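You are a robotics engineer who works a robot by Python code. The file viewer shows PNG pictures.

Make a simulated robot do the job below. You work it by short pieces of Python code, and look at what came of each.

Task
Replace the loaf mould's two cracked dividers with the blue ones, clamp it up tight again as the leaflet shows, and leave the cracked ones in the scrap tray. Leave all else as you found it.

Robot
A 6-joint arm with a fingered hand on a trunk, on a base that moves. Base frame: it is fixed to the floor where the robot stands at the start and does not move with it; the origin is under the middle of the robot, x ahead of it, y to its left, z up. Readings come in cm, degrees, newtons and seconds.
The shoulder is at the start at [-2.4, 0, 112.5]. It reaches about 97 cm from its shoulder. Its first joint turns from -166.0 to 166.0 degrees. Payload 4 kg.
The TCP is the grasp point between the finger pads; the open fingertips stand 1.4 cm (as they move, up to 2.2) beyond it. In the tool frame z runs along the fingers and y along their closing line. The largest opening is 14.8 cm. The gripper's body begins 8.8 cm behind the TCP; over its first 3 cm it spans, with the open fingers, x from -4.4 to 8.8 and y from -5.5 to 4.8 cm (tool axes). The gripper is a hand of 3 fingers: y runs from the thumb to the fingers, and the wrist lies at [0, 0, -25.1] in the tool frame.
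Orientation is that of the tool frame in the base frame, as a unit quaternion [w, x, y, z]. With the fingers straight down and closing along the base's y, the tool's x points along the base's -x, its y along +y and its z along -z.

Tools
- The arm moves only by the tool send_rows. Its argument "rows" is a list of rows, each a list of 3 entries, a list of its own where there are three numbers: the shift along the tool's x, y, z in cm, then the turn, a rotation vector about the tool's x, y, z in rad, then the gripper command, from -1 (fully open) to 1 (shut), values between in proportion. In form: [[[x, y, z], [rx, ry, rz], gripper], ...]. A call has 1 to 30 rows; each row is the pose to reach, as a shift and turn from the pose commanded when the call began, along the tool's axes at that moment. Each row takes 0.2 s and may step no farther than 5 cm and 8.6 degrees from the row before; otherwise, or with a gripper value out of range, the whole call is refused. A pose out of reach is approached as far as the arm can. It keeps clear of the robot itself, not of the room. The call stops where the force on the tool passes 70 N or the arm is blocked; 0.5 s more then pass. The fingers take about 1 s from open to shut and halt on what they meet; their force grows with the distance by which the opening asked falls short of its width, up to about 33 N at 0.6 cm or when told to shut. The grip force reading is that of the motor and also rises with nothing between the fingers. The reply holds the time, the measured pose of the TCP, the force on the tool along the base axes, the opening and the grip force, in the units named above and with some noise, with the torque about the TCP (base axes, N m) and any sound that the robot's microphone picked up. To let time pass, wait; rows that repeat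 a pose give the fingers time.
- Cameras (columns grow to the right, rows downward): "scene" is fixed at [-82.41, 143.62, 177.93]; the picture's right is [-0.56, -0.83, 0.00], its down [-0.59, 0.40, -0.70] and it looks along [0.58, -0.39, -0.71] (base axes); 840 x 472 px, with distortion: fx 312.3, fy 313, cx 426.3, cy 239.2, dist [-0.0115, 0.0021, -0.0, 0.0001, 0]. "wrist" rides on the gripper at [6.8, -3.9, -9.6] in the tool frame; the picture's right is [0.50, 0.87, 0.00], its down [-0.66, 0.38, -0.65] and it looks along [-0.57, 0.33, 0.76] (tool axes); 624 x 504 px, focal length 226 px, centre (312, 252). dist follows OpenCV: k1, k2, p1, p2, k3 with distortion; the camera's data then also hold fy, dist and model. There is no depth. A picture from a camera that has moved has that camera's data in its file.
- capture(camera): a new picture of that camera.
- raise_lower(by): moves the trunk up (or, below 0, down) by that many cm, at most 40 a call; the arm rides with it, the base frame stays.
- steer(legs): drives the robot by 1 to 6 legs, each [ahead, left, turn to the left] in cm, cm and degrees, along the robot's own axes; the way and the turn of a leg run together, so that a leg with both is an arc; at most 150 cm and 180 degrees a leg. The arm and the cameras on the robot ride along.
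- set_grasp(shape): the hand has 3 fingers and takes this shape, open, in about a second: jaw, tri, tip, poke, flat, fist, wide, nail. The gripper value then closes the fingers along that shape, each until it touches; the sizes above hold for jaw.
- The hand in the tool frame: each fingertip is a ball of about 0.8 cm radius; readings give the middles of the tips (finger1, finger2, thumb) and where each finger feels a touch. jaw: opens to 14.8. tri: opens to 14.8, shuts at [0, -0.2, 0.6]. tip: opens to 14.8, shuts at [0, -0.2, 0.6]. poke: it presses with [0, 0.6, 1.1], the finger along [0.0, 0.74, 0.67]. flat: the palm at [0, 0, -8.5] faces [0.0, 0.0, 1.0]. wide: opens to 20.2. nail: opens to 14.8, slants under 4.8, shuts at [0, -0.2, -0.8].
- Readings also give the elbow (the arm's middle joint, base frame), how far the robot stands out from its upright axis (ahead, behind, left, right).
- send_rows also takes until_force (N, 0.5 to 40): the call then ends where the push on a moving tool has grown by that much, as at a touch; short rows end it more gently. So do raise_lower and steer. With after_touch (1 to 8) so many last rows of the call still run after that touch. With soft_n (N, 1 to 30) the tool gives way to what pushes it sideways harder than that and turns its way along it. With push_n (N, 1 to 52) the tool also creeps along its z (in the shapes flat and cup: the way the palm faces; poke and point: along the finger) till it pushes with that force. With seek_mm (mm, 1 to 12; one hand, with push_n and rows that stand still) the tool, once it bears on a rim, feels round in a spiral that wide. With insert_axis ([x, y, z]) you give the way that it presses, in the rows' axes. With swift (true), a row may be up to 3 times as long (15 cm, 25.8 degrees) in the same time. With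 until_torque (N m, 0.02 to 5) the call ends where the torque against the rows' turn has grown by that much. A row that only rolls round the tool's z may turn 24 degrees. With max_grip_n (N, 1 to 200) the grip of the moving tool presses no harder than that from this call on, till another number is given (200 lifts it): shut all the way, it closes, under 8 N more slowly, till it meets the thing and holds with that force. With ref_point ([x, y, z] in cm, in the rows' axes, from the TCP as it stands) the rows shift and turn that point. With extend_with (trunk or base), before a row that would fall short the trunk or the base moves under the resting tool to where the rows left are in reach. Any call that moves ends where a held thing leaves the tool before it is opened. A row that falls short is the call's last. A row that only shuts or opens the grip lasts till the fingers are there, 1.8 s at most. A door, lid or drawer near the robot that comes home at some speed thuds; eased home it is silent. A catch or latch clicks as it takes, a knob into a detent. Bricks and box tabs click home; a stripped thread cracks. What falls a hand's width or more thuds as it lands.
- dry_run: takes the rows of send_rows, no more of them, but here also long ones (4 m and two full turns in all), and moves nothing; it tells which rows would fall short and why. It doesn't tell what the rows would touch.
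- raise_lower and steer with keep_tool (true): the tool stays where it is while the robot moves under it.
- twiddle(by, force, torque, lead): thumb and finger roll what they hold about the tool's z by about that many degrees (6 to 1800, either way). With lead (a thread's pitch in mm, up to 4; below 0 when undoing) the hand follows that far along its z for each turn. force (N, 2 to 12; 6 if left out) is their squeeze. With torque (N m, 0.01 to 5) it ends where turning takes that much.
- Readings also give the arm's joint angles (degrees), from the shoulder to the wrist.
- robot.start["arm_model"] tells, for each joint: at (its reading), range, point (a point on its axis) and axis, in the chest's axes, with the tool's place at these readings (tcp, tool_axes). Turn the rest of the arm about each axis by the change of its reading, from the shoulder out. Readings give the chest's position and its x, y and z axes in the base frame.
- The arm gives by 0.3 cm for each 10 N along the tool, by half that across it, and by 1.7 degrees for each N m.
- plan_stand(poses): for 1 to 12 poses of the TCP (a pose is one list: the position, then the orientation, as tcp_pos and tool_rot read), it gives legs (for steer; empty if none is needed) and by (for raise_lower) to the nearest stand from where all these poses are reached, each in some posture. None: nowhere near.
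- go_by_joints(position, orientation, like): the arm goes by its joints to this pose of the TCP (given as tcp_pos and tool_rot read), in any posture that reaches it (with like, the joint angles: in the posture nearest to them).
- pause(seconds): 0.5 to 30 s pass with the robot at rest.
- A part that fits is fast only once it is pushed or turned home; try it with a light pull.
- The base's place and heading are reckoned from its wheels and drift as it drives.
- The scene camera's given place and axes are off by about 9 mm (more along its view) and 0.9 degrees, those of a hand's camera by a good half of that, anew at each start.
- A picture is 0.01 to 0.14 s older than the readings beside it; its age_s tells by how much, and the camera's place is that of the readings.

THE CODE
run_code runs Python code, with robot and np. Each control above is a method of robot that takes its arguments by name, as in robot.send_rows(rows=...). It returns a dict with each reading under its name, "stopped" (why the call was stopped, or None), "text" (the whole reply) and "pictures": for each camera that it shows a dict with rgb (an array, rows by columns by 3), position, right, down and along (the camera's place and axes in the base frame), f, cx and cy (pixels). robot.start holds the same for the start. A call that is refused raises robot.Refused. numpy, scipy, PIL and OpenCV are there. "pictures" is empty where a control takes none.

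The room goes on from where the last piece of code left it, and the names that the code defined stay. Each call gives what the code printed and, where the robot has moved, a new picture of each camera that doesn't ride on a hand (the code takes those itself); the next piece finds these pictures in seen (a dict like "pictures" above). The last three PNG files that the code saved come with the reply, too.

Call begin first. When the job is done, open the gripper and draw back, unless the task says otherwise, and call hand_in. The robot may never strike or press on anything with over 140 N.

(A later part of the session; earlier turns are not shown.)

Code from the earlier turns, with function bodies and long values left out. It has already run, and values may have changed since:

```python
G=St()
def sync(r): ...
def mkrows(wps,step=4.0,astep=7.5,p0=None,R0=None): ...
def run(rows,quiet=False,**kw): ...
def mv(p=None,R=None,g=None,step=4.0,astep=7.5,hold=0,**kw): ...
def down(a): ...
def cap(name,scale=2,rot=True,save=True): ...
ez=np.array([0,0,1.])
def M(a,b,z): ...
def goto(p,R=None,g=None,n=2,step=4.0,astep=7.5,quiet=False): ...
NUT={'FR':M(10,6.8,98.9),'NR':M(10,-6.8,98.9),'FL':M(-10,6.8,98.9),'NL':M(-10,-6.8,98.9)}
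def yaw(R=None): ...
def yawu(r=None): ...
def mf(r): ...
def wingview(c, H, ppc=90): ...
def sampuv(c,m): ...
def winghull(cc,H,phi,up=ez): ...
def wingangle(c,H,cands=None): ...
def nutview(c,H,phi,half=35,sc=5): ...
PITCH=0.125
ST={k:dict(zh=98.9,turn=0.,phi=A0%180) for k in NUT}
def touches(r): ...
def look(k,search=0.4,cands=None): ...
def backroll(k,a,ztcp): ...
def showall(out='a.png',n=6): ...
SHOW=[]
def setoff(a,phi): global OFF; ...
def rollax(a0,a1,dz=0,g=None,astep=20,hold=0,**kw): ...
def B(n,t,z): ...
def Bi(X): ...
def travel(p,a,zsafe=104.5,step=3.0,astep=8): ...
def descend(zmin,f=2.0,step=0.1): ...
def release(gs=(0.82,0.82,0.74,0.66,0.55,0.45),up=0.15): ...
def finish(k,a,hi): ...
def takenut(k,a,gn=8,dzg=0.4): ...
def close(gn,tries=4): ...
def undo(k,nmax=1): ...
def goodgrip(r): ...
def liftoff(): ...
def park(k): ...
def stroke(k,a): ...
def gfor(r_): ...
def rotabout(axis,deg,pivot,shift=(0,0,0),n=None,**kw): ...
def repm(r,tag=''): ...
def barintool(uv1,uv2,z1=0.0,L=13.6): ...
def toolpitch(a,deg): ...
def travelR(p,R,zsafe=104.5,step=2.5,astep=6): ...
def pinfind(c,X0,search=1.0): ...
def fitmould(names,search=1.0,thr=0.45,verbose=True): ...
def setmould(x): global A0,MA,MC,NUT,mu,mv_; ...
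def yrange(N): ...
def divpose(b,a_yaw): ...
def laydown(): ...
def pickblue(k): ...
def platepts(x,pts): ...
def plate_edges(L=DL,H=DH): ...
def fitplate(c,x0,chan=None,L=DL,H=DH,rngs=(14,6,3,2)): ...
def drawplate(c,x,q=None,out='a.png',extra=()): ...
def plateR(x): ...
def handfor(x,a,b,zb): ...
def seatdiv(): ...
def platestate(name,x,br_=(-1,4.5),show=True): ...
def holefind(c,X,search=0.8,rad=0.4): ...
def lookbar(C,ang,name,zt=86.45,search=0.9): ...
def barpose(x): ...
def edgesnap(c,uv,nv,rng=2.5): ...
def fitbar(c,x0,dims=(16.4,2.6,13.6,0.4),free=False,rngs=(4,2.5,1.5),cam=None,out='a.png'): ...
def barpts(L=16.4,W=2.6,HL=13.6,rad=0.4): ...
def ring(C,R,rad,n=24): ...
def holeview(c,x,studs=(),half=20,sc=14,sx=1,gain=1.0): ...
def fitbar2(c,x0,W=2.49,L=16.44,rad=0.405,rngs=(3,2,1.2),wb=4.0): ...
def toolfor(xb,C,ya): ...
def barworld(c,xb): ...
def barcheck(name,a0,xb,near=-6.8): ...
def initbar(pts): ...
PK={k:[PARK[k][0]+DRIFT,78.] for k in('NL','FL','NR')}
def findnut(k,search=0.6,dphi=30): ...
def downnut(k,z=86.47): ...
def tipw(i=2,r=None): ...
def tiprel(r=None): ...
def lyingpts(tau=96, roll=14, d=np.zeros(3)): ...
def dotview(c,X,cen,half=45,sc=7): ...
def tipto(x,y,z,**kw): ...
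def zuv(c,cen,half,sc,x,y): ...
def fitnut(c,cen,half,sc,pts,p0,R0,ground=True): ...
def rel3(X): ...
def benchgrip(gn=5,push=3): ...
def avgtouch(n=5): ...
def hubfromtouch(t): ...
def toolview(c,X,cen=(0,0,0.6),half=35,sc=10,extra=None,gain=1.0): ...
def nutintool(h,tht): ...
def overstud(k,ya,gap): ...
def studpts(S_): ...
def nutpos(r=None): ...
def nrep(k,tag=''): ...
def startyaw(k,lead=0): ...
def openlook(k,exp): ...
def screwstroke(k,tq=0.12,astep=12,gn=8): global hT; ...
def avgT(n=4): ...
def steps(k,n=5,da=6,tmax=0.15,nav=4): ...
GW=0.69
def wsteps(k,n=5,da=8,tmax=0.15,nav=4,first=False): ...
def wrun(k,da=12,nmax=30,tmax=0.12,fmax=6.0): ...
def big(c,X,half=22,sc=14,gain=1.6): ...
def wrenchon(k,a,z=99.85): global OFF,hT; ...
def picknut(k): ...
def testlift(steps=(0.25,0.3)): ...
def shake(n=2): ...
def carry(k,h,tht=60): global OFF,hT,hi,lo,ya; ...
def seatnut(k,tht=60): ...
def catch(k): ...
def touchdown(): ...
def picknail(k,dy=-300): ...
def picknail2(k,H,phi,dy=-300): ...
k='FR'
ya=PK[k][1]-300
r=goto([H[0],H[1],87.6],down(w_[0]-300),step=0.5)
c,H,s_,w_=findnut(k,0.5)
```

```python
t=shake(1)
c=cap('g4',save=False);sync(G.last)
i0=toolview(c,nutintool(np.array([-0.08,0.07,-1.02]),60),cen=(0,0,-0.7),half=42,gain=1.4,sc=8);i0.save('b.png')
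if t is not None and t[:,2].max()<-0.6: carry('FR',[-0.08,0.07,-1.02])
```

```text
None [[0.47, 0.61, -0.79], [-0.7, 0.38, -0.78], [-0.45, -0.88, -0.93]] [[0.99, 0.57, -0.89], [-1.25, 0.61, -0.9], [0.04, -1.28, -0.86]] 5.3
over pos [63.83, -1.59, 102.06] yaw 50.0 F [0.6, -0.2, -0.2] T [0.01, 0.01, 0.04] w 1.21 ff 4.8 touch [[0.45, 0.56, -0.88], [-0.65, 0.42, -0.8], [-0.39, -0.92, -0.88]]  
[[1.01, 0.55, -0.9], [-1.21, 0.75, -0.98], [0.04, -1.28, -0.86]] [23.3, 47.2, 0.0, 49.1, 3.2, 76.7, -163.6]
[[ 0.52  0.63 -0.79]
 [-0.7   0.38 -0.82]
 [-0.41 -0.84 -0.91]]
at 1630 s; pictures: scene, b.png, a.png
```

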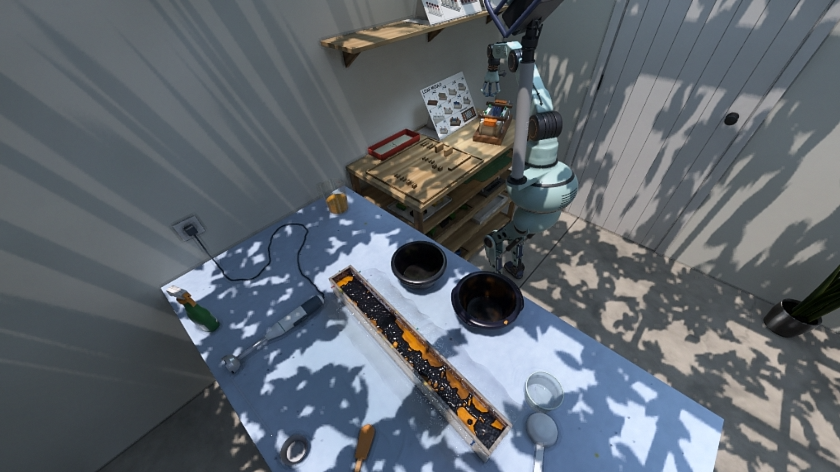

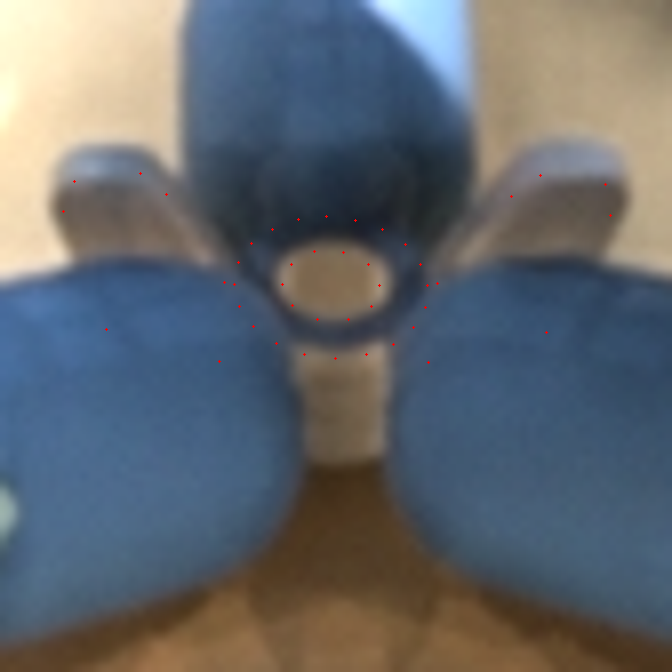

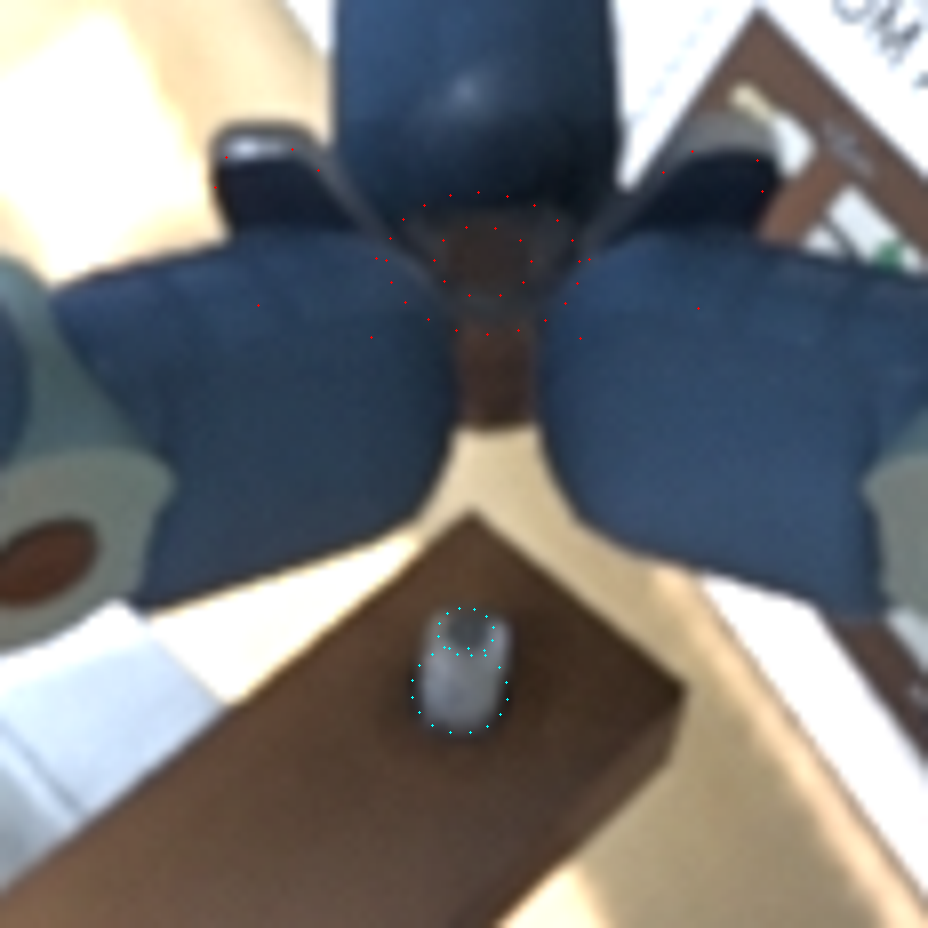

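```python
hT=np.array([-0.13,0.03,-1.02]);OFF=np.array([hT[0],hT[1],0]);seatnut('FR')
```

```text
hover1 nut off [-0.2  -0.03] hubtop 100.84 yaw 50 F [-0.24 -0.15 -0.36] T [-0.01, -0.01, 0.04] w 1.17 ff 4.8 [[0.47, 0.6, -0.74], [-0.73, 0.44, -0.78], [-0.44, -0.95, -0.93]]  
hover nut off [-0.06  0.04] hubtop 100.29 yaw 50 F [ 0.1  -0.14 -0.21] T [0.03, -0.01, 0.01] w 1.17 ff 4.6 [[0.5, 0.65, -0.81], [-0.74, 0.41, -0.85], [-0.4, -0.9, -0.92]]  
down nut off [-0.05 -0.01] hubtop 99.45 yaw 50 F [ 0.67  1.61 -0.2 ] T [0.02, -0.01, -0.02] w 1.1 ff 4.4 [[0.58, 0.49, -0.75], [-0.79, 0.36, -0.59], [-0.28, -0.84, -0.85]]  
 nut off [-0.06 -0.01] hubtop 99.44 yaw 50 F [ 1.13  0.53 -0.19] T [0.01, 0.01, 0.0] w 1.1 ff 4.4 [[0.52, 0.52, -0.73], [-0.83, 0.41, -0.59], [-0.34, -0.77, -0.91]]
at 1637 s; pictures: scene, a.png
```

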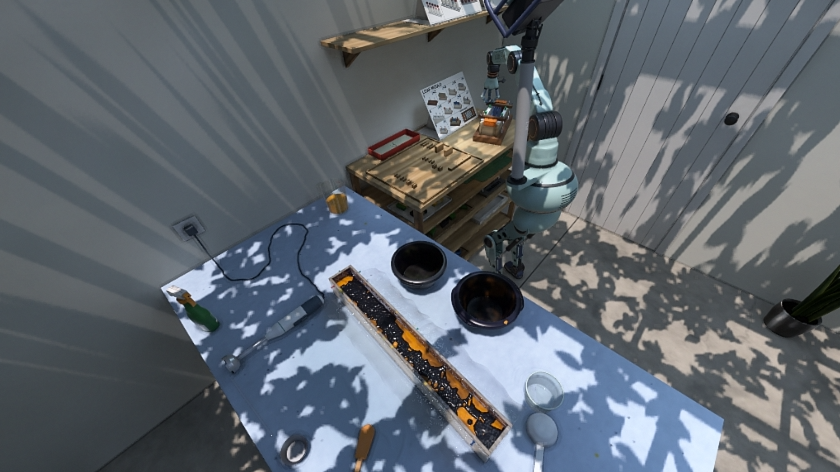

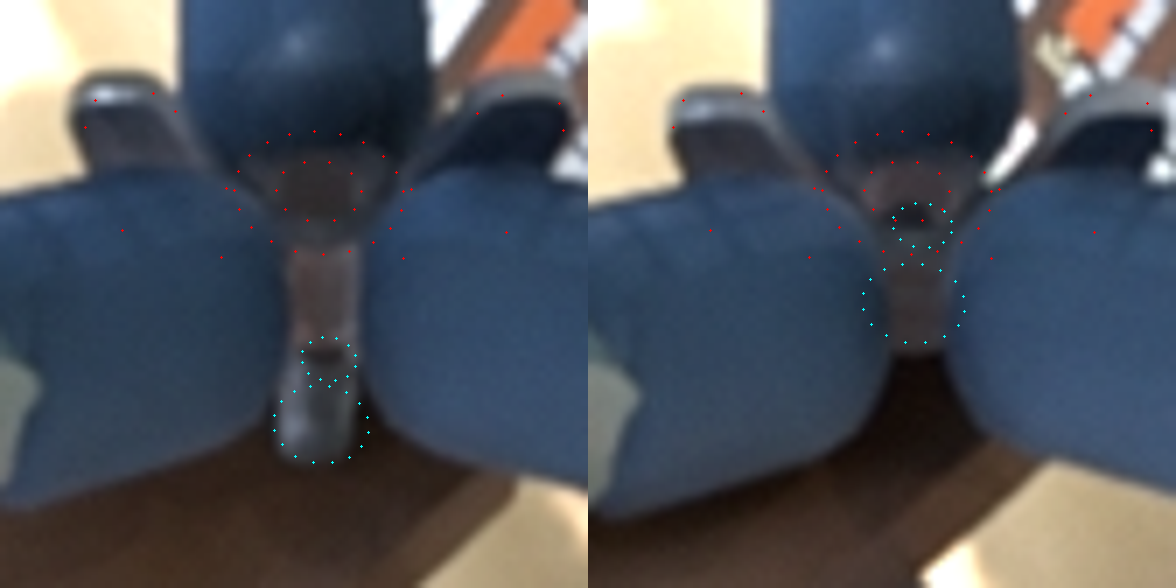

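```python
catch('FR')
```

```text
turn nut off [-0.12  0.  ] hubtop 99.40 yaw -60 F [-0.36  1.87  1.63] T [-0.02, -0.06, 0.04] w 1.15 ff 5.1 [[0.46, 0.7, -0.91], [-0.65, 0.56, -0.6], [-0.07, -0.59, -0.88]]  
turn nut off [-0.01  0.18] hubtop 99.30 yaw -170 F [1.76 1.8  1.32] T [0.01, 0.04, 0.03] w 1.14 ff 5.2 [[0.61, 0.59, -0.91], [-0.72, 0.55, -0.54], [-0.23, -0.59, -0.9]]  
turn nut off [ 0.07 -0.07] hubtop 99.24 yaw -279 F [ 0.17 -0.69  1.39] T [0.05, 0.0, -0.01] w 1.14 ff 5.2 [[0.56, 0.49, -0.83], [-0.72, 0.5, -0.66], [-0.17, -0.63, -0.94]]  
  pull pos [63.92, -1.67, 98.41] yaw 80.8 F [1.05, -0.9, -3.16] T [0.05, -0.03, -0.01] w 1.11 ff 4.9 touch [[0.43, 0.72, -0.76], [-0.66, 0.45, -0.7], [-0.39, -0.64, -0.76]]  
True [ 0.05 -0.13  0.37] 8.887227 (np.float64(28.0), np.float32(6.2974043), np.float32(2.558511)) [ 0.01 -0.17 -0.86] yaw -279.16969310381694
at 1651 s; pictures: scene, a.png
```

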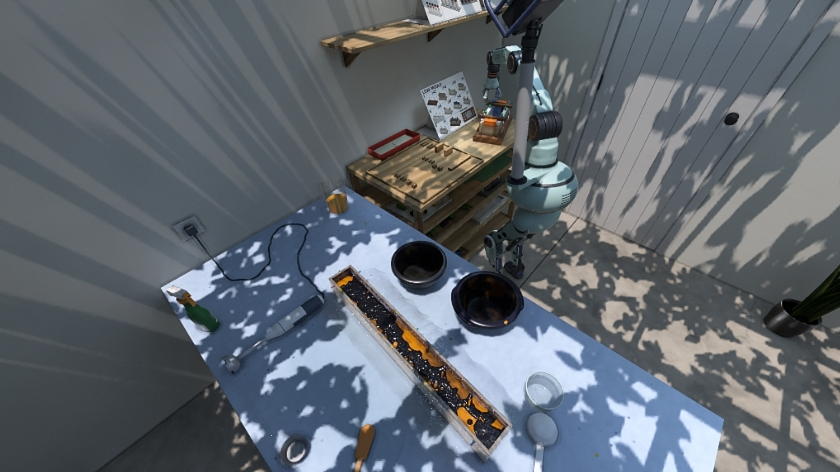

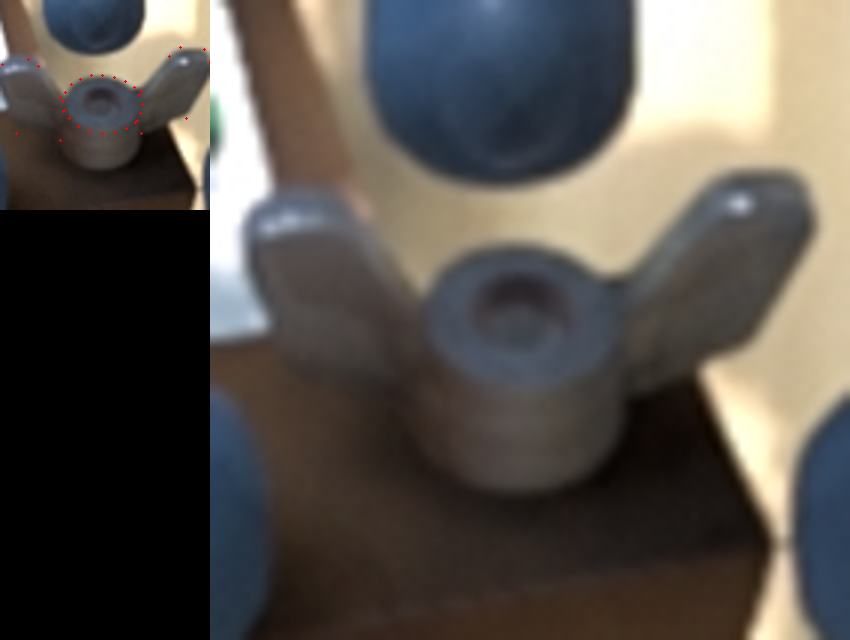

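```python
sync(G.last);r=mv(G.p+[0,0,2.5],step=0.6,quiet=True)
r=travel(M(5,0,105),-100)
r=robot.set_grasp(shape='tip');sync(r);G.g=-1
r=mv(g=0.4,hold=5,quiet=True);print(r['fingertips'],r['shape'])
def screwstroke(k,tq=0.14,astep=12,gn=8,maxturn=400):
    global hT
    S_=ST[k];lo,hi=yrange(NUT[k]);a=startyaw(k);end=max(lo,a-maxturn)
    r=takenut(k,a,gn);hT=np.array([OFF[0],OFF[1],0.5]);hit=False
    for it in range(4):
        a1=yawu();dz=max(-PITCH*(a1-end)/360,99.65-G.p[2])
        r=rollax(a1,end,dz=min(dz,0),astep=astep,hold=2,soft_n=4,until_torque=tq);nrep(k,'  turned')
        if not r['stopped']: break
        if 'torque' in r['stopped']: hit=True;break
        if not('held thing' in r['stopped'] and goodgrip(r)): hit=True;break
    return hit,S_['phi']-(a-yawu())
def rundown(k,target=860):
    r=travel(NUT[k]+[0,0,3.0],startyaw(k),zsafe=103.5)
    r=mv([NUT[k][0],NUT[k][1],100.2],step=0.6,quiet=True,until_force=5)
    while ST[k]['turn']<target-40:
        hit,exp=screwstroke(k,maxturn=target-ST[k]['turn']+5)
        openlook(k,exp)
        if hit or abs((ST[k]['phi']-exp+90)%180-90)>35: print('check');break
    showall()
rundown('FR')
```

```text
[[2.64, 1.55, 0.62], [-2.53, 1.47, 0.59], [-0.03, -2.96, 0.56]] tip
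  hub [-0.07  0.04] sc 7.6 tool [ 0.02 -0.02  0.34] phi 26 it 2
  grip pos [63.85, -1.56, 99.58] yaw 27.8 F [0.05, 0.59, 0.07] T [0.0, 0.0, -0.05] w 1.36 ff 5.6 touch [[1.1, 0.24, 0.45], [-0.69, 0.28, 0.48], [-0.09, -0.71, 0.54]]  
  turned nut off [-0.03 -0.04] hubtop 99.11 yaw -279 F [-0.08  0.19  0.27] T [0.02, 0.0, 0.04] w 1.24 ff 8.0 [[0.79, 0.03, 0.46], [-0.89, 0.19, 0.5], [-0.21, -0.63, 0.61]]  
FR lag 6 scores [5.86 2.48] {'zh': 99.17, 'turn': 300.92, 'phi': 87.08} hub [ 0.04 -0.12] sc 9.9
  hub [-0.06  0.12] sc 8.5 tool [0.13 0.09 0.4 ] phi 87 it 0
  grip pos [63.99, -1.58, 99.57] yaw 27.0 F [0.33, -0.35, 0.17] T [0.01, 0.0, -0.02] w 0.76 ff 5.4 touch [[0.81, 0.26, 0.58], [-0.36, 0.37, 0.62], [0.29, -0.74, 0.69]]  
  turned nut off [-0.12  0.19] hubtop 99.11 yaw -279 F [0.99 3.07 0.25] T [0.03, 0.0, 0.06] w 0.72 ff 7.8 [[0.77, 0.2, 0.65], [-0.35, 0.22, 0.66], [0.15, -0.73, 0.77]]  
FR lag 8 scores [5.69 2.94] {'zh': 99.06, 'turn': 599.17, 'phi': 148.83} hub [-0.01 -0.06] sc 9.8
  hub [0.15 0.09] sc 8.1 tool [0.02 0.01 0.66] phi 149 it 2
  grip pos [64.07, -1.45, 99.75] yaw 29.0 F [0.15, -0.62, 0.17] T [0.01, 0.0, 0.0] w 1.74 ff 5.4 touch [[0.8, 0.98, 0.44], [-0.36, 0.42, 0.53], [-0.53, -1.39, 0.52]]  
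  turned nut off [0.07 0.17] hubtop 98.95 yaw -237 F [-2.53  2.57 -0.03] T [0.08, 0.03, 0.07] w 1.66 ff 7.9 [[0.8, 0.88, 0.37], [-0.47, 0.39, 0.58], [-0.58, -0.95, 0.46]]  
FR lag 4 scores [4.28 2.85] {'zh': 98.97, 'turn': 861.23, 'phi': 66.77} hub [ 0.12 -0.02] sc 11.4
at 1714 s; pictures: scene, a.png
```

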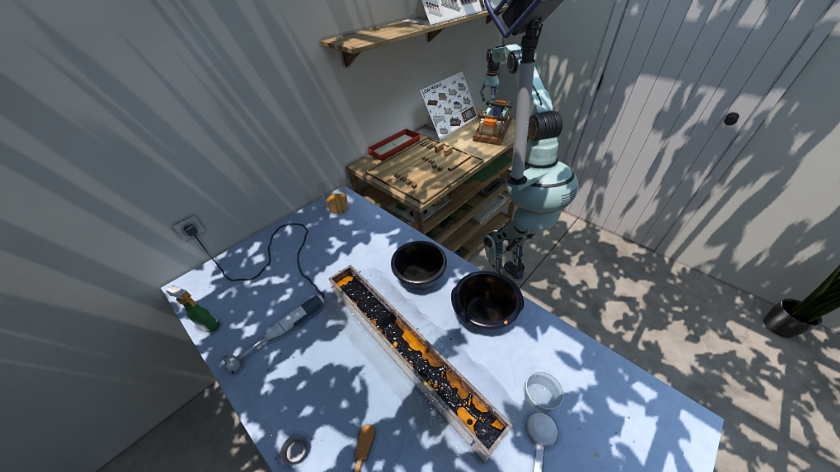

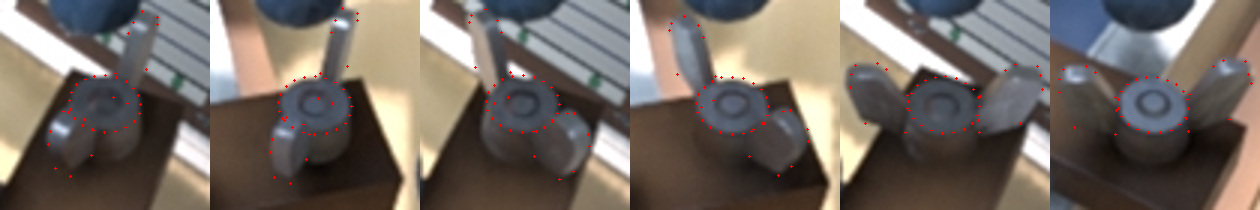

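```python
rundown('NR')
```

```text
hub [0.03 0.06] sc 6.7 tool [ 0.06 -0.16  0.47] phi 14 it 0
  grip pos [52.67, -9.05, 99.73] yaw 13.9 F [0.23, 0.45, 0.13] T [-0.01, -0.03, 0.0] w 1.03 ff 7.5 touch [[0.65, 0.26, 0.44], [-0.45, 0.32, 0.58], [-0.06, -0.79, 0.65]]  
  turned nut off [-0.13  0.07] hubtop 99.16 yaw -290 F [-2.79  0.18  0.26] T [0.03, -0.03, 0.03] w 1.08 ff 8.1 [[0.45, 0.17, 0.55], [-0.57, 0.18, 0.59], [-0.17, -0.77, 0.59]]  
NR lag 12 scores [3.92 1.81] {'zh': 99.17, 'turn': 292.11, 'phi': 81.89} hub [ 0.01 -0.14] sc 7.2
  hub [0.12 0.05] sc 5.8 tool [0.06 0.06 0.48] phi 84 it 1
  grip pos [52.87, -9.35, 99.6] yaw 21.7 F [1.21, -0.95, 0.52] T [-0.06, 0.0, 0.05] w 0.74 ff 7.4 touch [[0.8, 0.4, 0.58], [-0.41, 0.37, 0.36], [0.3, -0.72, 0.82]]  
  turned nut off [0.02 0.07] hubtop 99.13 yaw -290 F [3.45 0.77 0.11] T [0.02, -0.08, 0.06] w 0.75 ff 8.1 [[0.72, 0.52, 0.59], [-0.48, 0.42, 0.51], [0.14, -0.69, 0.97]]  
NR lag 2 scores [4.13 1.69] {'zh': 99.06, 'turn': 601.95, 'phi': 132.05} hub [ 0.12 -0.01] sc 6.5
  hub [ 0.05 -0.07] sc 6.5 tool [-0.15  0.11  0.64] phi 130 it 3
  grip pos [52.49, -9.53, 99.74] yaw 12.0 F [-0.4, -0.67, 0.02] T [-0.01, 0.0, -0.05] w 0.47 ff 8.1 touch [[0.4, 0.38, 0.75], [-0.72, 0.47, 0.71], [-0.32, -0.63, 0.71]]  
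  turned nut off [0.2  0.01] hubtop 99.28 yaw -251 F [3.93 0.22 0.92] T [0.01, -0.05, 0.07] w 0.53 ff 7.8 [[0.61, 0.5, 0.82], [-0.61, 0.44, 0.7], [-0.06, -0.44, 0.69]]  
NR lag 18 scores [5.21 2.19] {'zh': 98.98, 'turn': 847.04, 'phi': 66.96} hub [0.02 0.  ] sc 12.0
at 1769 s; pictures: scene, a.png
```

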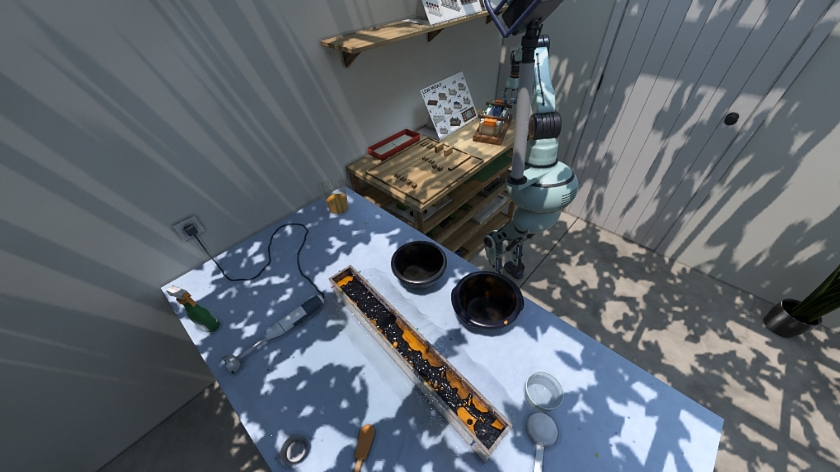

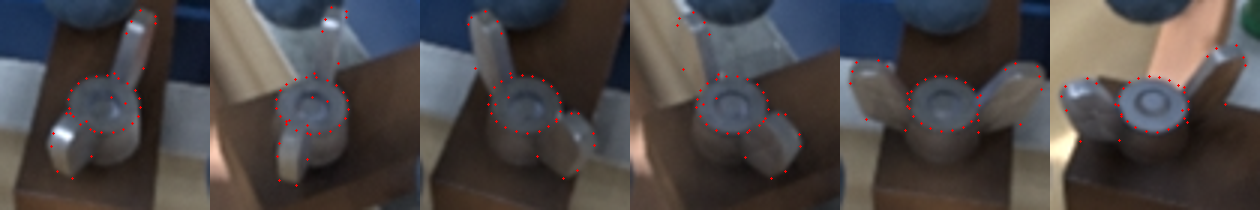

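```python
rundown('FL');print(ST)
```

```text
hub [-0.03 -0.04] sc 8.8 tool [ 0.06 -0.17  0.5 ] phi 38 it 0
  grip pos [52.55, 15.02, 99.69] yaw 37.8 F [0.05, 1.03, 0.19] T [0.03, -0.01, 0.06] w 0.92 ff 9.0 touch [[0.61, 0.3, 0.6], [-0.53, 0.33, 0.73], [0.03, -0.7, 0.57]]  
  turned nut off [-0.21  0.01] hubtop 99.11 yaw -266 F [-1.34  1.34  1.01] T [0.03, -0.02, 0.05] w 0.99 ff 5.3 [[0.53, 0.06, 0.5], [-0.69, 0.25, 0.57], [-0.12, -0.77, 0.65]]  
FL lag 14 scores [7.58 2.63] {'zh': 99.17, 'turn': 290.44, 'phi': 107.56} hub [-0.05 -0.24] sc 10.7
  hub [-0.12  0.02] sc 8.7 tool [-0.09  0.16  0.62] phi 110 it 3
  grip pos [52.65, 14.73, 99.75] yaw 47.3 F [0.23, -0.12, 0.14] T [-0.04, 0.01, 0.02] w 1.67 ff 6.0 touch [[0.43, 0.4, 0.59], [-0.88, 0.83, 0.49], [0.45, -1.26, 0.44]]  
  turned nut off [-0.13 -0.1 ] hubtop 99.14 yaw -267 F [ 1.74  2.53 -0.07] T [-0.02, -0.02, 0.07] w 1.67 ff 8.0 [[0.49, 0.18, 0.66], [-0.71, 0.58, 0.39], [0.44, -1.12, 0.37]]  
FL lag -4 scores [6.43 2.39] {'zh': 99.06, 'turn': 608.68, 'phi': 149.32} hub [-0.03 -0.17] sc 9.0
  hub [ 0.   -0.02] sc 7.6 tool [-0.15  0.07  0.45] phi 149 it 2
  grip pos [52.66, 14.79, 99.57] yaw 29.3 F [-0.76, -0.33, 0.38] T [0.0, 0.04, -0.04] w 0.98 ff 7.6 touch [[0.49, 0.47, 0.76], [-0.57, 0.52, 0.63], [-0.54, -0.8, 0.52]]  
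  turned nut off [0.09 0.1 ] hubtop 98.97 yaw -227 F [0.6  1.71 0.09] T [0.0, -0.02, 0.05] w 1.1 ff 4.7 [[0.61, 0.54, 0.62], [-0.62, 0.54, 0.51], [-0.15, -0.72, 0.79]]  
FL lag 14 scores [6.24 2.29] {'zh': 98.97, 'turn': 850.92, 'phi': 87.08} hub [-0.02 -0.03] sc 9.4
{'FR': {'zh': np.float64(98.97096179070394), 'turn': np.float64(861.2300427726501), 'phi': np.float64(66.76995722734989)}, 'NR': {'zh': np.float64(98.9758904053036), 'turn': np.float64(847.0356327255727), 'phi': np.float64(66.96436727442727)}, 'FL': {'zh': np.float64(98.97454030481319), 'turn': np.float64(850.923922137992), 'phi': np.float64(87.07607786200793)}, 'NL': {'zh': 99.05, 'turn': np.float64(890.0928010184253), 'phi': np.float64(62.90719898157461)}}
at 1826 s; pictures: scene, a.png
```

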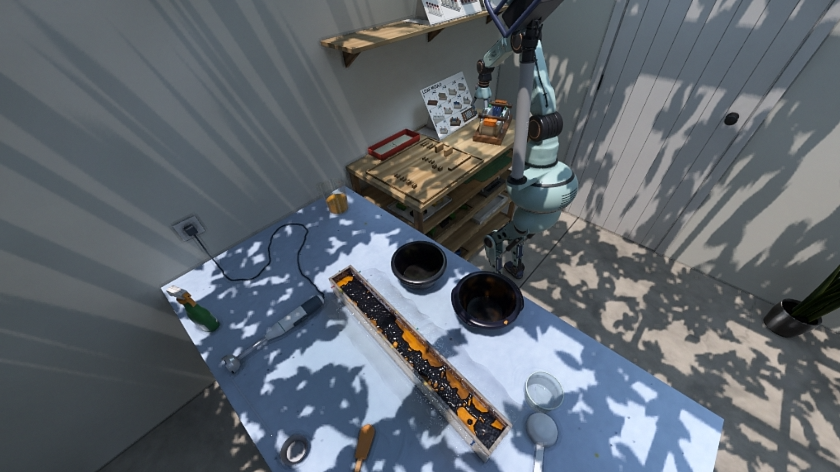

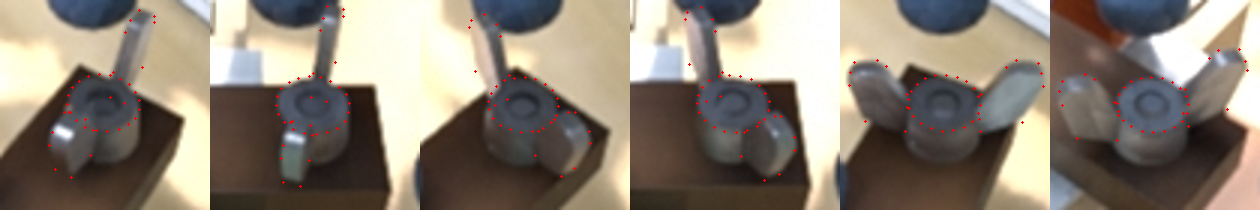

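```python
def heard(r): return [l for l in r['text'].split('\n') if 'heard' in l] or ''
def tighten(k,maxturn=150,tmax=0.12,da=12,z=99.88,verbose=True):
    S_=ST[k];lo,hi=yrange(NUT[k]);a=S_['phi']+62;a+=180*np.floor((hi-a)/180);ac=a-27
    sync(G.last)
    if np.linalg.norm(G.p[:2]-NUT[k][:2])>2.5: r=travel(NUT[k]+[0,0,3.4],a,zsafe=103.5)
    wrenchon(k,a,z=z);SHOW.clear()
    r=rollax(yawu(),ac+2,astep=4,hold=1);res='done';log=[]
    while True:
        d=min(da,maxturn-(ac-yawu()))
        if d<2: break
        if yawu()-d<lo-3: res='range';break
        r=rollax(yawu(),yawu()-d,astep=3,hold=3,until_torque=0.25)
        F_=mf(r);A=G.R@OFF/100;Tz=r['torque'][2]-(A[0]*F_[1]-A[1]*F_[0]);st=r['stopped'];hd=heard(r)
        if Tz>0.085 or st or np.linalg.norm(F_)>5: Tz,F_=avgT(4);r=G.last
        print('  +%.0f Tz %.3f'%(ac-yawu(),Tz),'Ft',G.R.T@F_,'z',r['tcp_pos'][2],r.get('touch'),(st or '')[:60],hd)
        if st or hd or Tz>tmax or np.linalg.norm(F_)>9: res='hit';break
    S_['ac']=ac;return res
def wrenchoff(k):
    S_=ST[k];exp=S_['phi']-(S_['ac']-yawu())
    r=rollax(yawu(),yawu()+14,astep=3,hold=1)
    r=run(mkrows([(G.p+[0,0,2.0],G.R,G.g)],0.5)+[(G.p+[0,0,2.0],G.R,0.3)]*3,quiet=True)
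    c,H,s_,w_=look(k,cands=exp+np.arange(-15,41,1.))
    d=S_['phi']-w_[0];S_['turn']+=d;S_['zh']=98.92;S_['phi']=w_[0]%180
    print(k,'lag %.0f'%(w_[0]-exp),np.array(w_[1:]),{a:round(float(b),1) for a,b in S_.items()},'hub',(H-NUT[k])[:2],'sc %.1f'%s_)
    SHOW.append(big(c,H-0.3*ez,half=26,sc=10,gain=1.3))
res=tighten('FL',maxturn=140);print(res)
if res!='hit': wrenchoff('FL')
showall()
```

```text
hub [ 0.02 -0.05] sc 8.6 tool [-0.02  1.08  0.95] phi 87 [[1.68, 0.98, 0.57], [-1.69, 0.96, 0.6], [-0.02, -1.92, 0.62]] None
  +9 Tz 0.052 Ft [-0.18 -0.29  0.07] z 100.03 [[1.44, 1.61, 0.45], [-1.34, 0.37, 0.56], None]  
  +21 Tz 0.077 Ft [0.35 0.18 0.5 ] z 99.99 [[1.55, 1.78, 0.51], [-1.21, 0.23, 0.52], None]  
  +33 Tz 0.046 Ft [ 1.42 -0.67  0.  ] z 99.87 [[1.7, 1.54, 0.4], [-1.34, 0.33, 0.54], None]  
  +44 Tz 0.038 Ft [ 1.29 -1.24  0.07] z 100.02 [[1.5, 1.65, 0.38], None, None]  
  +56 Tz 0.069 Ft [ 1.15 -1.76 -0.85] z 99.85 [[1.58, 1.52, 0.37], None, None]  
  +67 Tz 0.036 Ft [ 0.39 -1.81  0.57] z 99.93 [[1.46, 1.53, 0.37], None, None]  
  +79 Tz 0.031 Ft [ 0.91 -2.23  0.07] z 99.87 [[1.36, 1.56, 0.53], None, None]  
  +90 Tz 0.007 Ft [ 0.32 -2.12  0.54] z 99.96 [[1.51, 1.59, 0.54], None, None]  
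  +102 Tz 0.025 Ft [ 0.49 -2.33  0.08] z 99.89 [[1.43, 1.61, 0.43], None, None]  
  +113 Tz 0.037 Ft [ 0.33 -1.7  -0.17] z 99.96 [[1.38, 1.56, 0.55], None, None]  
  +125 Tz -0.009 Ft [-0.06 -2.03 -0.17] z 99.83 [[1.41, 1.59, 0.54], None, None]  
  +137 Tz 0.020 Ft [ 1.07 -1.91 -0.76] z 99.85 [[1.42, 1.48, 0.64], None, None]  
  +140 Tz 0.018 Ft [ 1.26 -1.34  0.04] z 99.78 [[1.43, 1.59, 0.5], None, None]  
done
FL lag 1 [5.81 2.02] {'zh': 98.9, 'turn': 989.6, 'phi': 128.4, 'ac': -57.9} hub [-0.04 -0.06] sc 18.1
at 1860 s; pictures: scene, a.png
```

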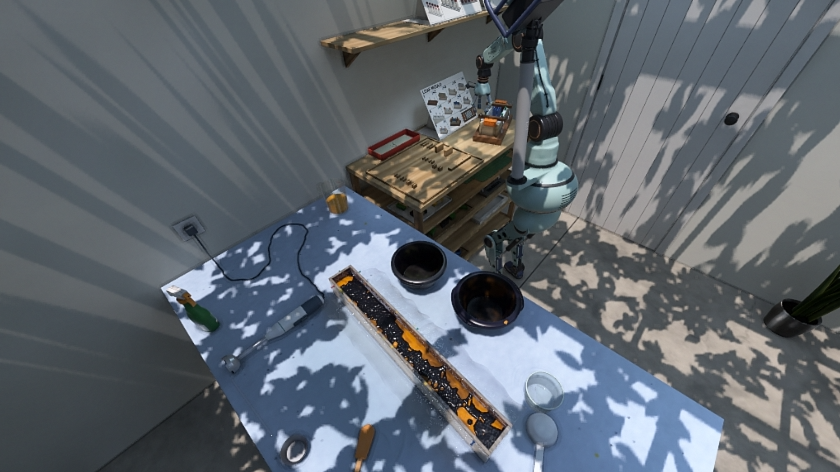

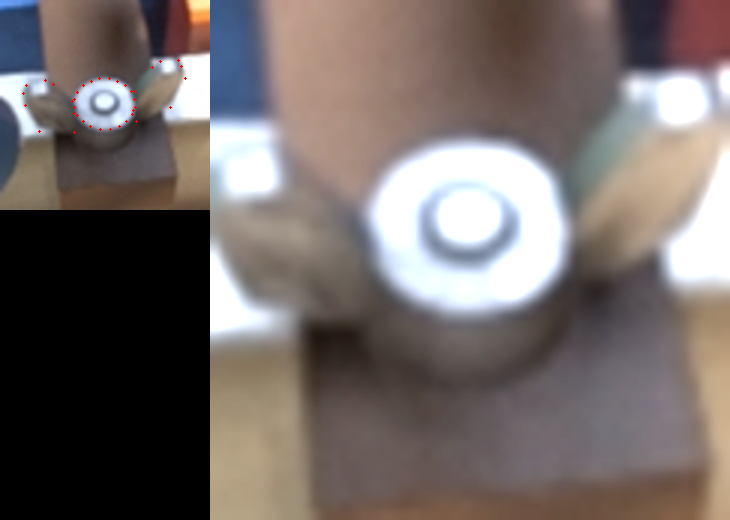

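```python
ST['NL']['zh']=98.95
res=tighten('NL',maxturn=200);print(res)
if res!='hit': wrenchoff('NL')
showall()
```

```text
hub [-0.03 -0.19] sc 6.7 tool [-0.06  0.92  1.1 ] phi 61 [[1.65, 0.87, 0.62], [-1.71, 1.0, 0.63], [0.0, -1.99, 0.63]] None
  +11 Tz 0.015 Ft [ 0.5  -0.05  0.11] z 100.02 [[1.49, 1.59, 0.42], [-1.42, 0.38, 0.58], None]  
  +23 Tz 0.069 Ft [ 0.12 -0.45 -0.06] z 100.08 [[1.37, 1.62, 0.4], [-1.23, 0.25, 0.58], None]  
  +35 Tz 0.032 Ft [ 0.87 -1.57 -0.08] z 99.96 [[1.45, 1.56, 0.45], None, None]  
  +47 Tz 0.052 Ft [ 0.88 -1.95 -0.03] z 100.11 [[1.4, 1.69, 0.36], None, None]  
  +59 Tz 0.034 Ft [ 0.64 -1.63  0.37] z 100.09 [[1.49, 1.59, 0.41], [-1.31, 0.46, 0.66], None]  
  +71 Tz 0.024 Ft [ 0.65 -0.89 -0.33] z 100.12 [[1.38, 1.73, 0.54], [-1.32, 0.44, 0.53], None]  
  +83 Tz 0.046 Ft [ 0.4  -0.14 -1.09] z 99.98 [[1.55, 1.57, 0.38], [-1.35, 0.4, 0.57], None]  
  +95 Tz 0.030 Ft [ 0.   -1.96 -0.04] z 100.07 [[1.4, 1.6, 0.53], [-1.33, 0.35, 0.65], None]  
  +107 Tz 0.037 Ft [ 0.3  -1.32 -0.55] z 100.13 [[1.45, 1.61, 0.47], [-1.21, 0.45, 0.63], None]  
  +119 Tz 0.036 Ft [ 0.4  -0.49  0.51] z 100.14 [[1.5, 1.69, 0.46], [-1.29, 0.32, 0.66], None]  
  +131 Tz 0.039 Ft [ 0.07 -1.24  0.15] z 100.03 [[1.43, 1.6, 0.46], [-1.35, 0.31, 0.61], None]  
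  +143 Tz 0.066 Ft [ 0.4  -1.17  0.36] z 100.04 [[1.38, 1.64, 0.4], [-1.29, 0.31, 0.62], None]  
  +155 Tz 0.048 Ft [ 0.21 -1.79 -0.18] z 99.98 [[1.34, 1.61, 0.48], None, None]  
  +167 Tz 0.036 Ft [ 0.46 -1.4  -0.26] z 100.03 [[1.4, 1.6, 0.63], [-1.46, 0.37, 0.59], None]  
  +179 Tz 0.040 Ft [ 1.05 -1.15 -0.21] z 99.96 [[1.46, 1.62, 0.65], None, None]  
  +192 Tz 0.037 Ft [ 1.33 -0.92  0.22] z 100.08 [[1.59, 1.62, 0.5], [-1.37, 0.4, 0.62], None]  
  +200 Tz 0.044 Ft [ 1.63 -0.82 -0.64] z 99.99 [[1.47, 1.7, 0.55], [-1.28, 0.48, 0.53], None]  
done
NL lag 3 [5.43 3.19] {'zh': 98.9, 'turn': 1087.1, 'phi': 45.9, 'ac': -82.1} hub [-0.02 -0.04] sc 11.3
at 1903 s; pictures: scene, a.png
```

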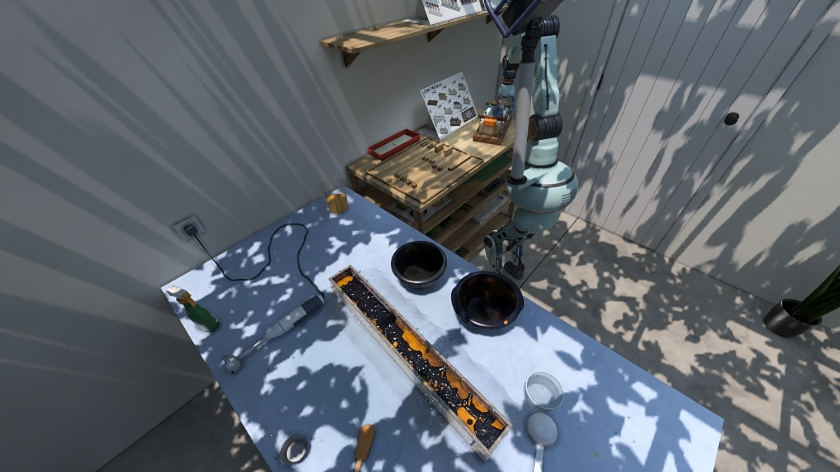

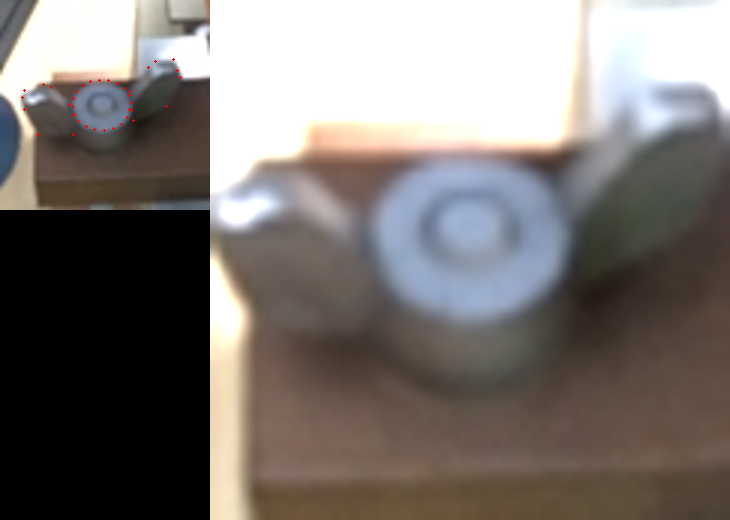

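```python
res=tighten('FL',maxturn=185);print(res)
if res!='hit': wrenchoff('FL')
showall()
```

```text
hub [ 0.36 -0.21] sc 6.1 tool [-0.    0.93  0.99] phi 138 [[1.64, 1.04, 0.44], [-1.69, 0.97, 0.57], [-0.06, -1.99, 0.63]] None
  +10 Tz 0.041 Ft [ 2.03 -2.2   0.19] z 99.79 [[1.48, 1.58, 0.39], None, None]  
  +22 Tz 0.027 Ft [ 1.39 -3.08 -0.24] z 99.98 [[1.3, 1.4, 0.6], None, None]  
  +34 Tz 0.034 Ft [ 0.61 -3.11  0.82] z 99.93 [[1.18, 1.37, 0.52], None, None]  
  +47 Tz 0.056 Ft [ 1.5  -3.04 -0.37] z 99.78 [[1.23, 1.48, 0.55], None, None]  
  +59 Tz 0.031 Ft [ 0.91 -2.9  -0.3 ] z 99.88 [[1.25, 1.39, 0.61], None, None]  
  +71 Tz 0.025 Ft [ 0.55 -3.36 -0.37] z 99.94 [[1.23, 1.37, 0.59], None, None]  
  +83 Tz 0.056 Ft [ 0.46 -3.3   0.22] z 99.73 [[1.28, 1.51, 0.56], None, None]  
  +95 Tz 0.064 Ft [ 1.68 -2.93 -0.75] z 99.87 [[1.35, 1.47, 0.52], None, None]  
  +107 Tz 0.070 Ft [ 1.01 -3.79 -0.03] z 99.8 [[1.4, 1.4, 0.53], None, None]  
  +119 Tz -0.006 Ft [1.63 0.64 0.6 ] z 99.82 [[1.3, 1.07, 0.54], None, None]  
  +131 Tz 0.044 Ft [4.29 2.89 2.96] z 99.74 [[1.21, 0.79, 0.57], [-1.62, 0.42, 0.63], None]  
  +143 Tz 0.046 Ft [6.38 4.46 2.51] z 99.82 [[1.25, 0.81, 0.53], [-1.46, 0.23, 0.52], None]  
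  +155 Tz 0.073 Ft [4.88 5.07 2.62] z 99.8 [[1.11, 0.89, 0.51], [-1.59, 0.45, 0.6], None]  
  +167 Tz 0.079 Ft [4.52 5.56 3.  ] z 99.66 [[1.29, 0.9, 0.49], [-1.61, 0.42, 0.57], None]  
  +179 Tz 0.117 Ft [4.5  7.16 3.88] z 99.79 [[1.1, 0.85, 0.39], [-1.6, 0.51, 0.56], None]  
hit
at 1952 s; pictures: scene
```

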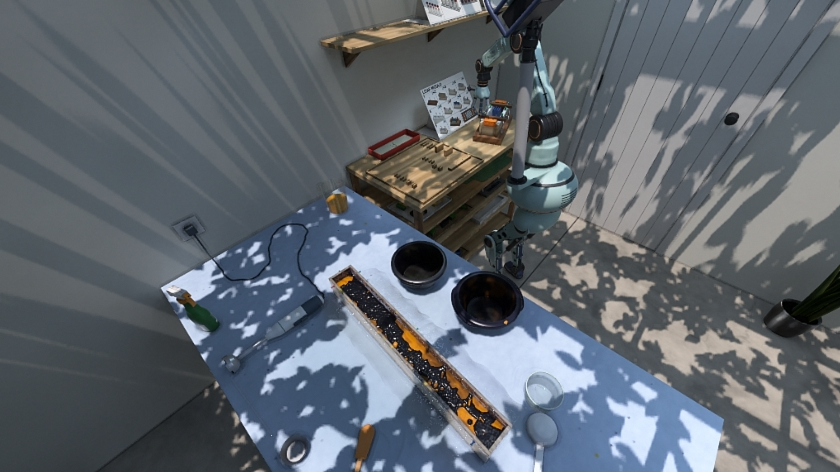

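```python
k='FL';sync(G.last)
d=NUT[k]-(G.p+G.R@OFF);print(d)
r=mv(G.p+[d[0]*0.8,d[1]*0.8,0.1],hold=1,quiet=True);nrep(k)
wrenchoff('FL');showall()
def wrenchon(k,a,z=99.85):
    global OFF,hT
    N=NUT[k];OFF=np.array([0,0.96,0]);hT=np.array([0,0.96,0.85])
    sync(G.last);a0=yawu();zt=max(101.8,G.p[2])
    rows=mkrows([([G.p[0],G.p[1],zt],down(a0),G.g)],1.0);n=max(1,int(np.ceil(abs(a-a0)/8)));p1=rows[-1][0];p2=np.array([N[0],N[1],101.8])-down(a)@OFF
    n=max(n,int(np.ceil(np.linalg.norm(p2-p1)/2)))
    rows+=[(p1+(p2-p1)*i/n,down(a0+(a-a0)*i/n),GW) for i in range(1,n+1)]+[(p2,down(a),GW)]*3
    r=run(rows,quiet=True,max_grip_n=200)
    # average the reading offsets over a few small moves, keeping the commanded chain
    errs=[]
    for zz in(101.3,100.8,100.4):
        r=mv([p2[0],p2[1],zz],step=0.3,hold=2,quiet=True);errs.append(np.array(r['tcp_pos'])-G.p)
    e=np.mean(errs,0);G.p=G.p+e
    r=mv([p2[0],p2[1],z],step=0.3,hold=2,quiet=True)
    print('  chain err',e,'reading',np.array(r['tcp_pos'])-G.p,r.get('touch'))
```

```text
[-0.18  0.45 -0.89]
 nut off [ 0.2  -0.38] hubtop 98.92 yaw -196 F [  2.7 -11.   -3.1] T [-0.04, -0.02, 0.18] w 2.37 ff 0.1 [[1.26, 0.88, 0.49], [-1.51, 0.62, 0.63], None]  
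FL lag 20 [5.71 2.26] {'zh': 98.9, 'turn': 1149.0, 'phi': 149.0, 'ac': -16.6} hub [-0.09 -0.05] sc 17.9
at 1956 s; pictures: scene, a.png
```

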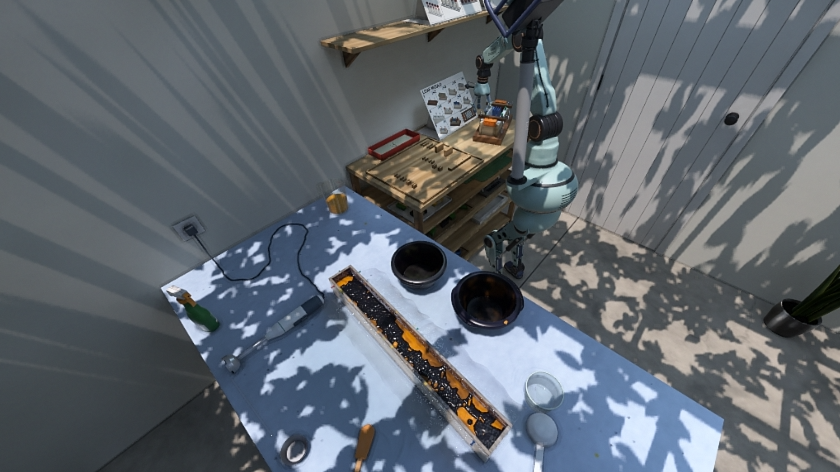

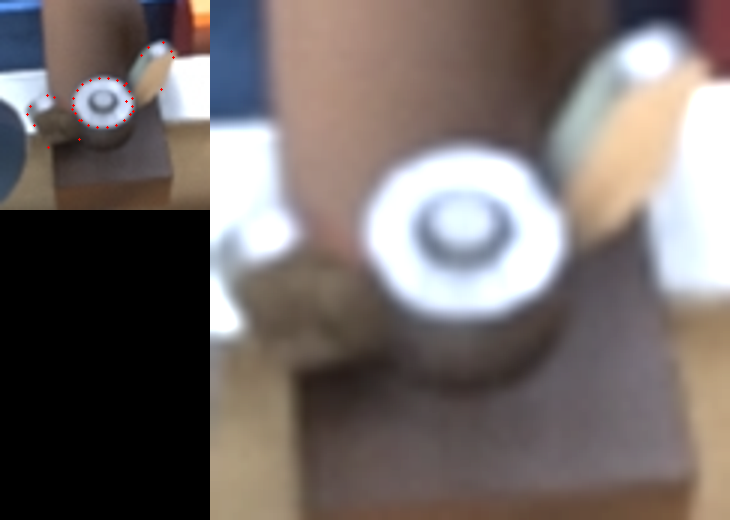

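```python
def tighten(k,maxturn=150,tmax=0.15,da=8,z=99.85):
    S_=ST[k];lo,hi=yrange(NUT[k]);a=S_['phi']+62;a+=180*np.floor((hi-a)/180);ac=a-27
    sync(G.last)
    if np.linalg.norm(G.p[:2]-NUT[k][:2])>2.5: r=travel(NUT[k]+[0,0,3.4],a,zsafe=103.5)
    wrenchon(k,a,z=z);SHOW.clear();S_['ac']=ac;S_['cy']=a
    turnto(k,ac+4,astep=4)
    return tmore(k,maxturn,tmax,da)
def turnto(k,a1,astep=3,hold=1,**kw):
    S_=ST[k];r=rollax(S_['cy'],a1,astep=astep,hold=hold,**kw);S_['cy']=yawu() if r['stopped'] else a1;return r
def tmore(k,maxturn,tmax,da):
    S_=ST[k];lo,hi=yrange(NUT[k]);ac=S_['ac']
    while True:
        d=min(da,maxturn-(ac-S_['cy']))
        if d<1.5: return 'done'
        if S_['cy']-d<lo-3: return 'range'
        r=turnto(k,S_['cy']-d,astep=2.7,hold=2,until_torque=0.4);st=r['stopped'];hd=heard(r)
        Tz,F_=avgT(3);r=G.last
        print('  +%.0f(%.0f) Tz %.3f'%(ac-S_['cy'],ac-yawu(),Tz),'Ft',G.R.T@F_,'z',r['tcp_pos'][2],r.get('touch'),(st or '')[:60],hd)
        if st or hd or Tz>tmax or np.linalg.norm(F_)>9: return 'hit'
res=tighten('FL',maxturn=60,da=6);print(res)
```

```text
chain err [-0.    0.02  0.07] reading [-0.12 -0.08 -0.11] None
  +2(2) Tz 0.011 Ft [-0.15  0.15  0.15] z 99.79 None  
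  +8(8) Tz 0.055 Ft [-0.19 -0.91  0.26] z 99.55 [[1.59, 1.64, 0.37], [-1.42, 0.46, 0.62], None]  
  +14(14) Tz 0.077 Ft [-0.68  0.31  0.02] z 99.79 [[1.48, 1.41, 0.4], [-1.42, 0.36, 0.56], None]  
  +20(20) Tz 0.124 Ft [-0.12  0.24 -0.23] z 99.58 [[1.69, 1.5, 0.22], [-1.36, 0.41, 0.59], None]  
  +26(26) Tz 0.085 Ft [-0.47  0.88  1.16] z 99.77 [[1.51, 1.48, 0.58], [-1.42, 0.45, 0.55], None]  
  +32(32) Tz 0.100 Ft [-0.3   0.58 -0.1 ] z 99.75 [[1.58, 1.28, 0.53], [-1.39, 0.41, 0.64], None]  
  +38(38) Tz 0.108 Ft [1.28 0.21 0.92] z 99.78 [[1.68, 1.31, 0.42], [-1.48, 0.41, 0.64], None]  
  +44(44) Tz 0.138 Ft [1.56 0.3  0.2 ] z 99.73 [[1.74, 1.29, 0.4], [-1.51, 0.37, 0.65], None]  
  +50(50) Tz 0.138 Ft [ 2.25 -0.06  0.12] z 99.77 [[1.67, 1.26, 0.41], [-1.41, 0.43, 0.64], None]  
  +56(56) Tz 0.128 Ft [ 1.25 -0.29 -0.36] z 99.69 [[1.69, 1.32, 0.27], [-1.44, 0.41, 0.54], None]  
  +60(60) Tz 0.158 Ft [ 2.28 -0.68  0.87] z 99.74 [[1.78, 1.32, 0.42], [-1.54, 0.43, 0.59], None]  
hit
at 1998 s; pictures: scene
```

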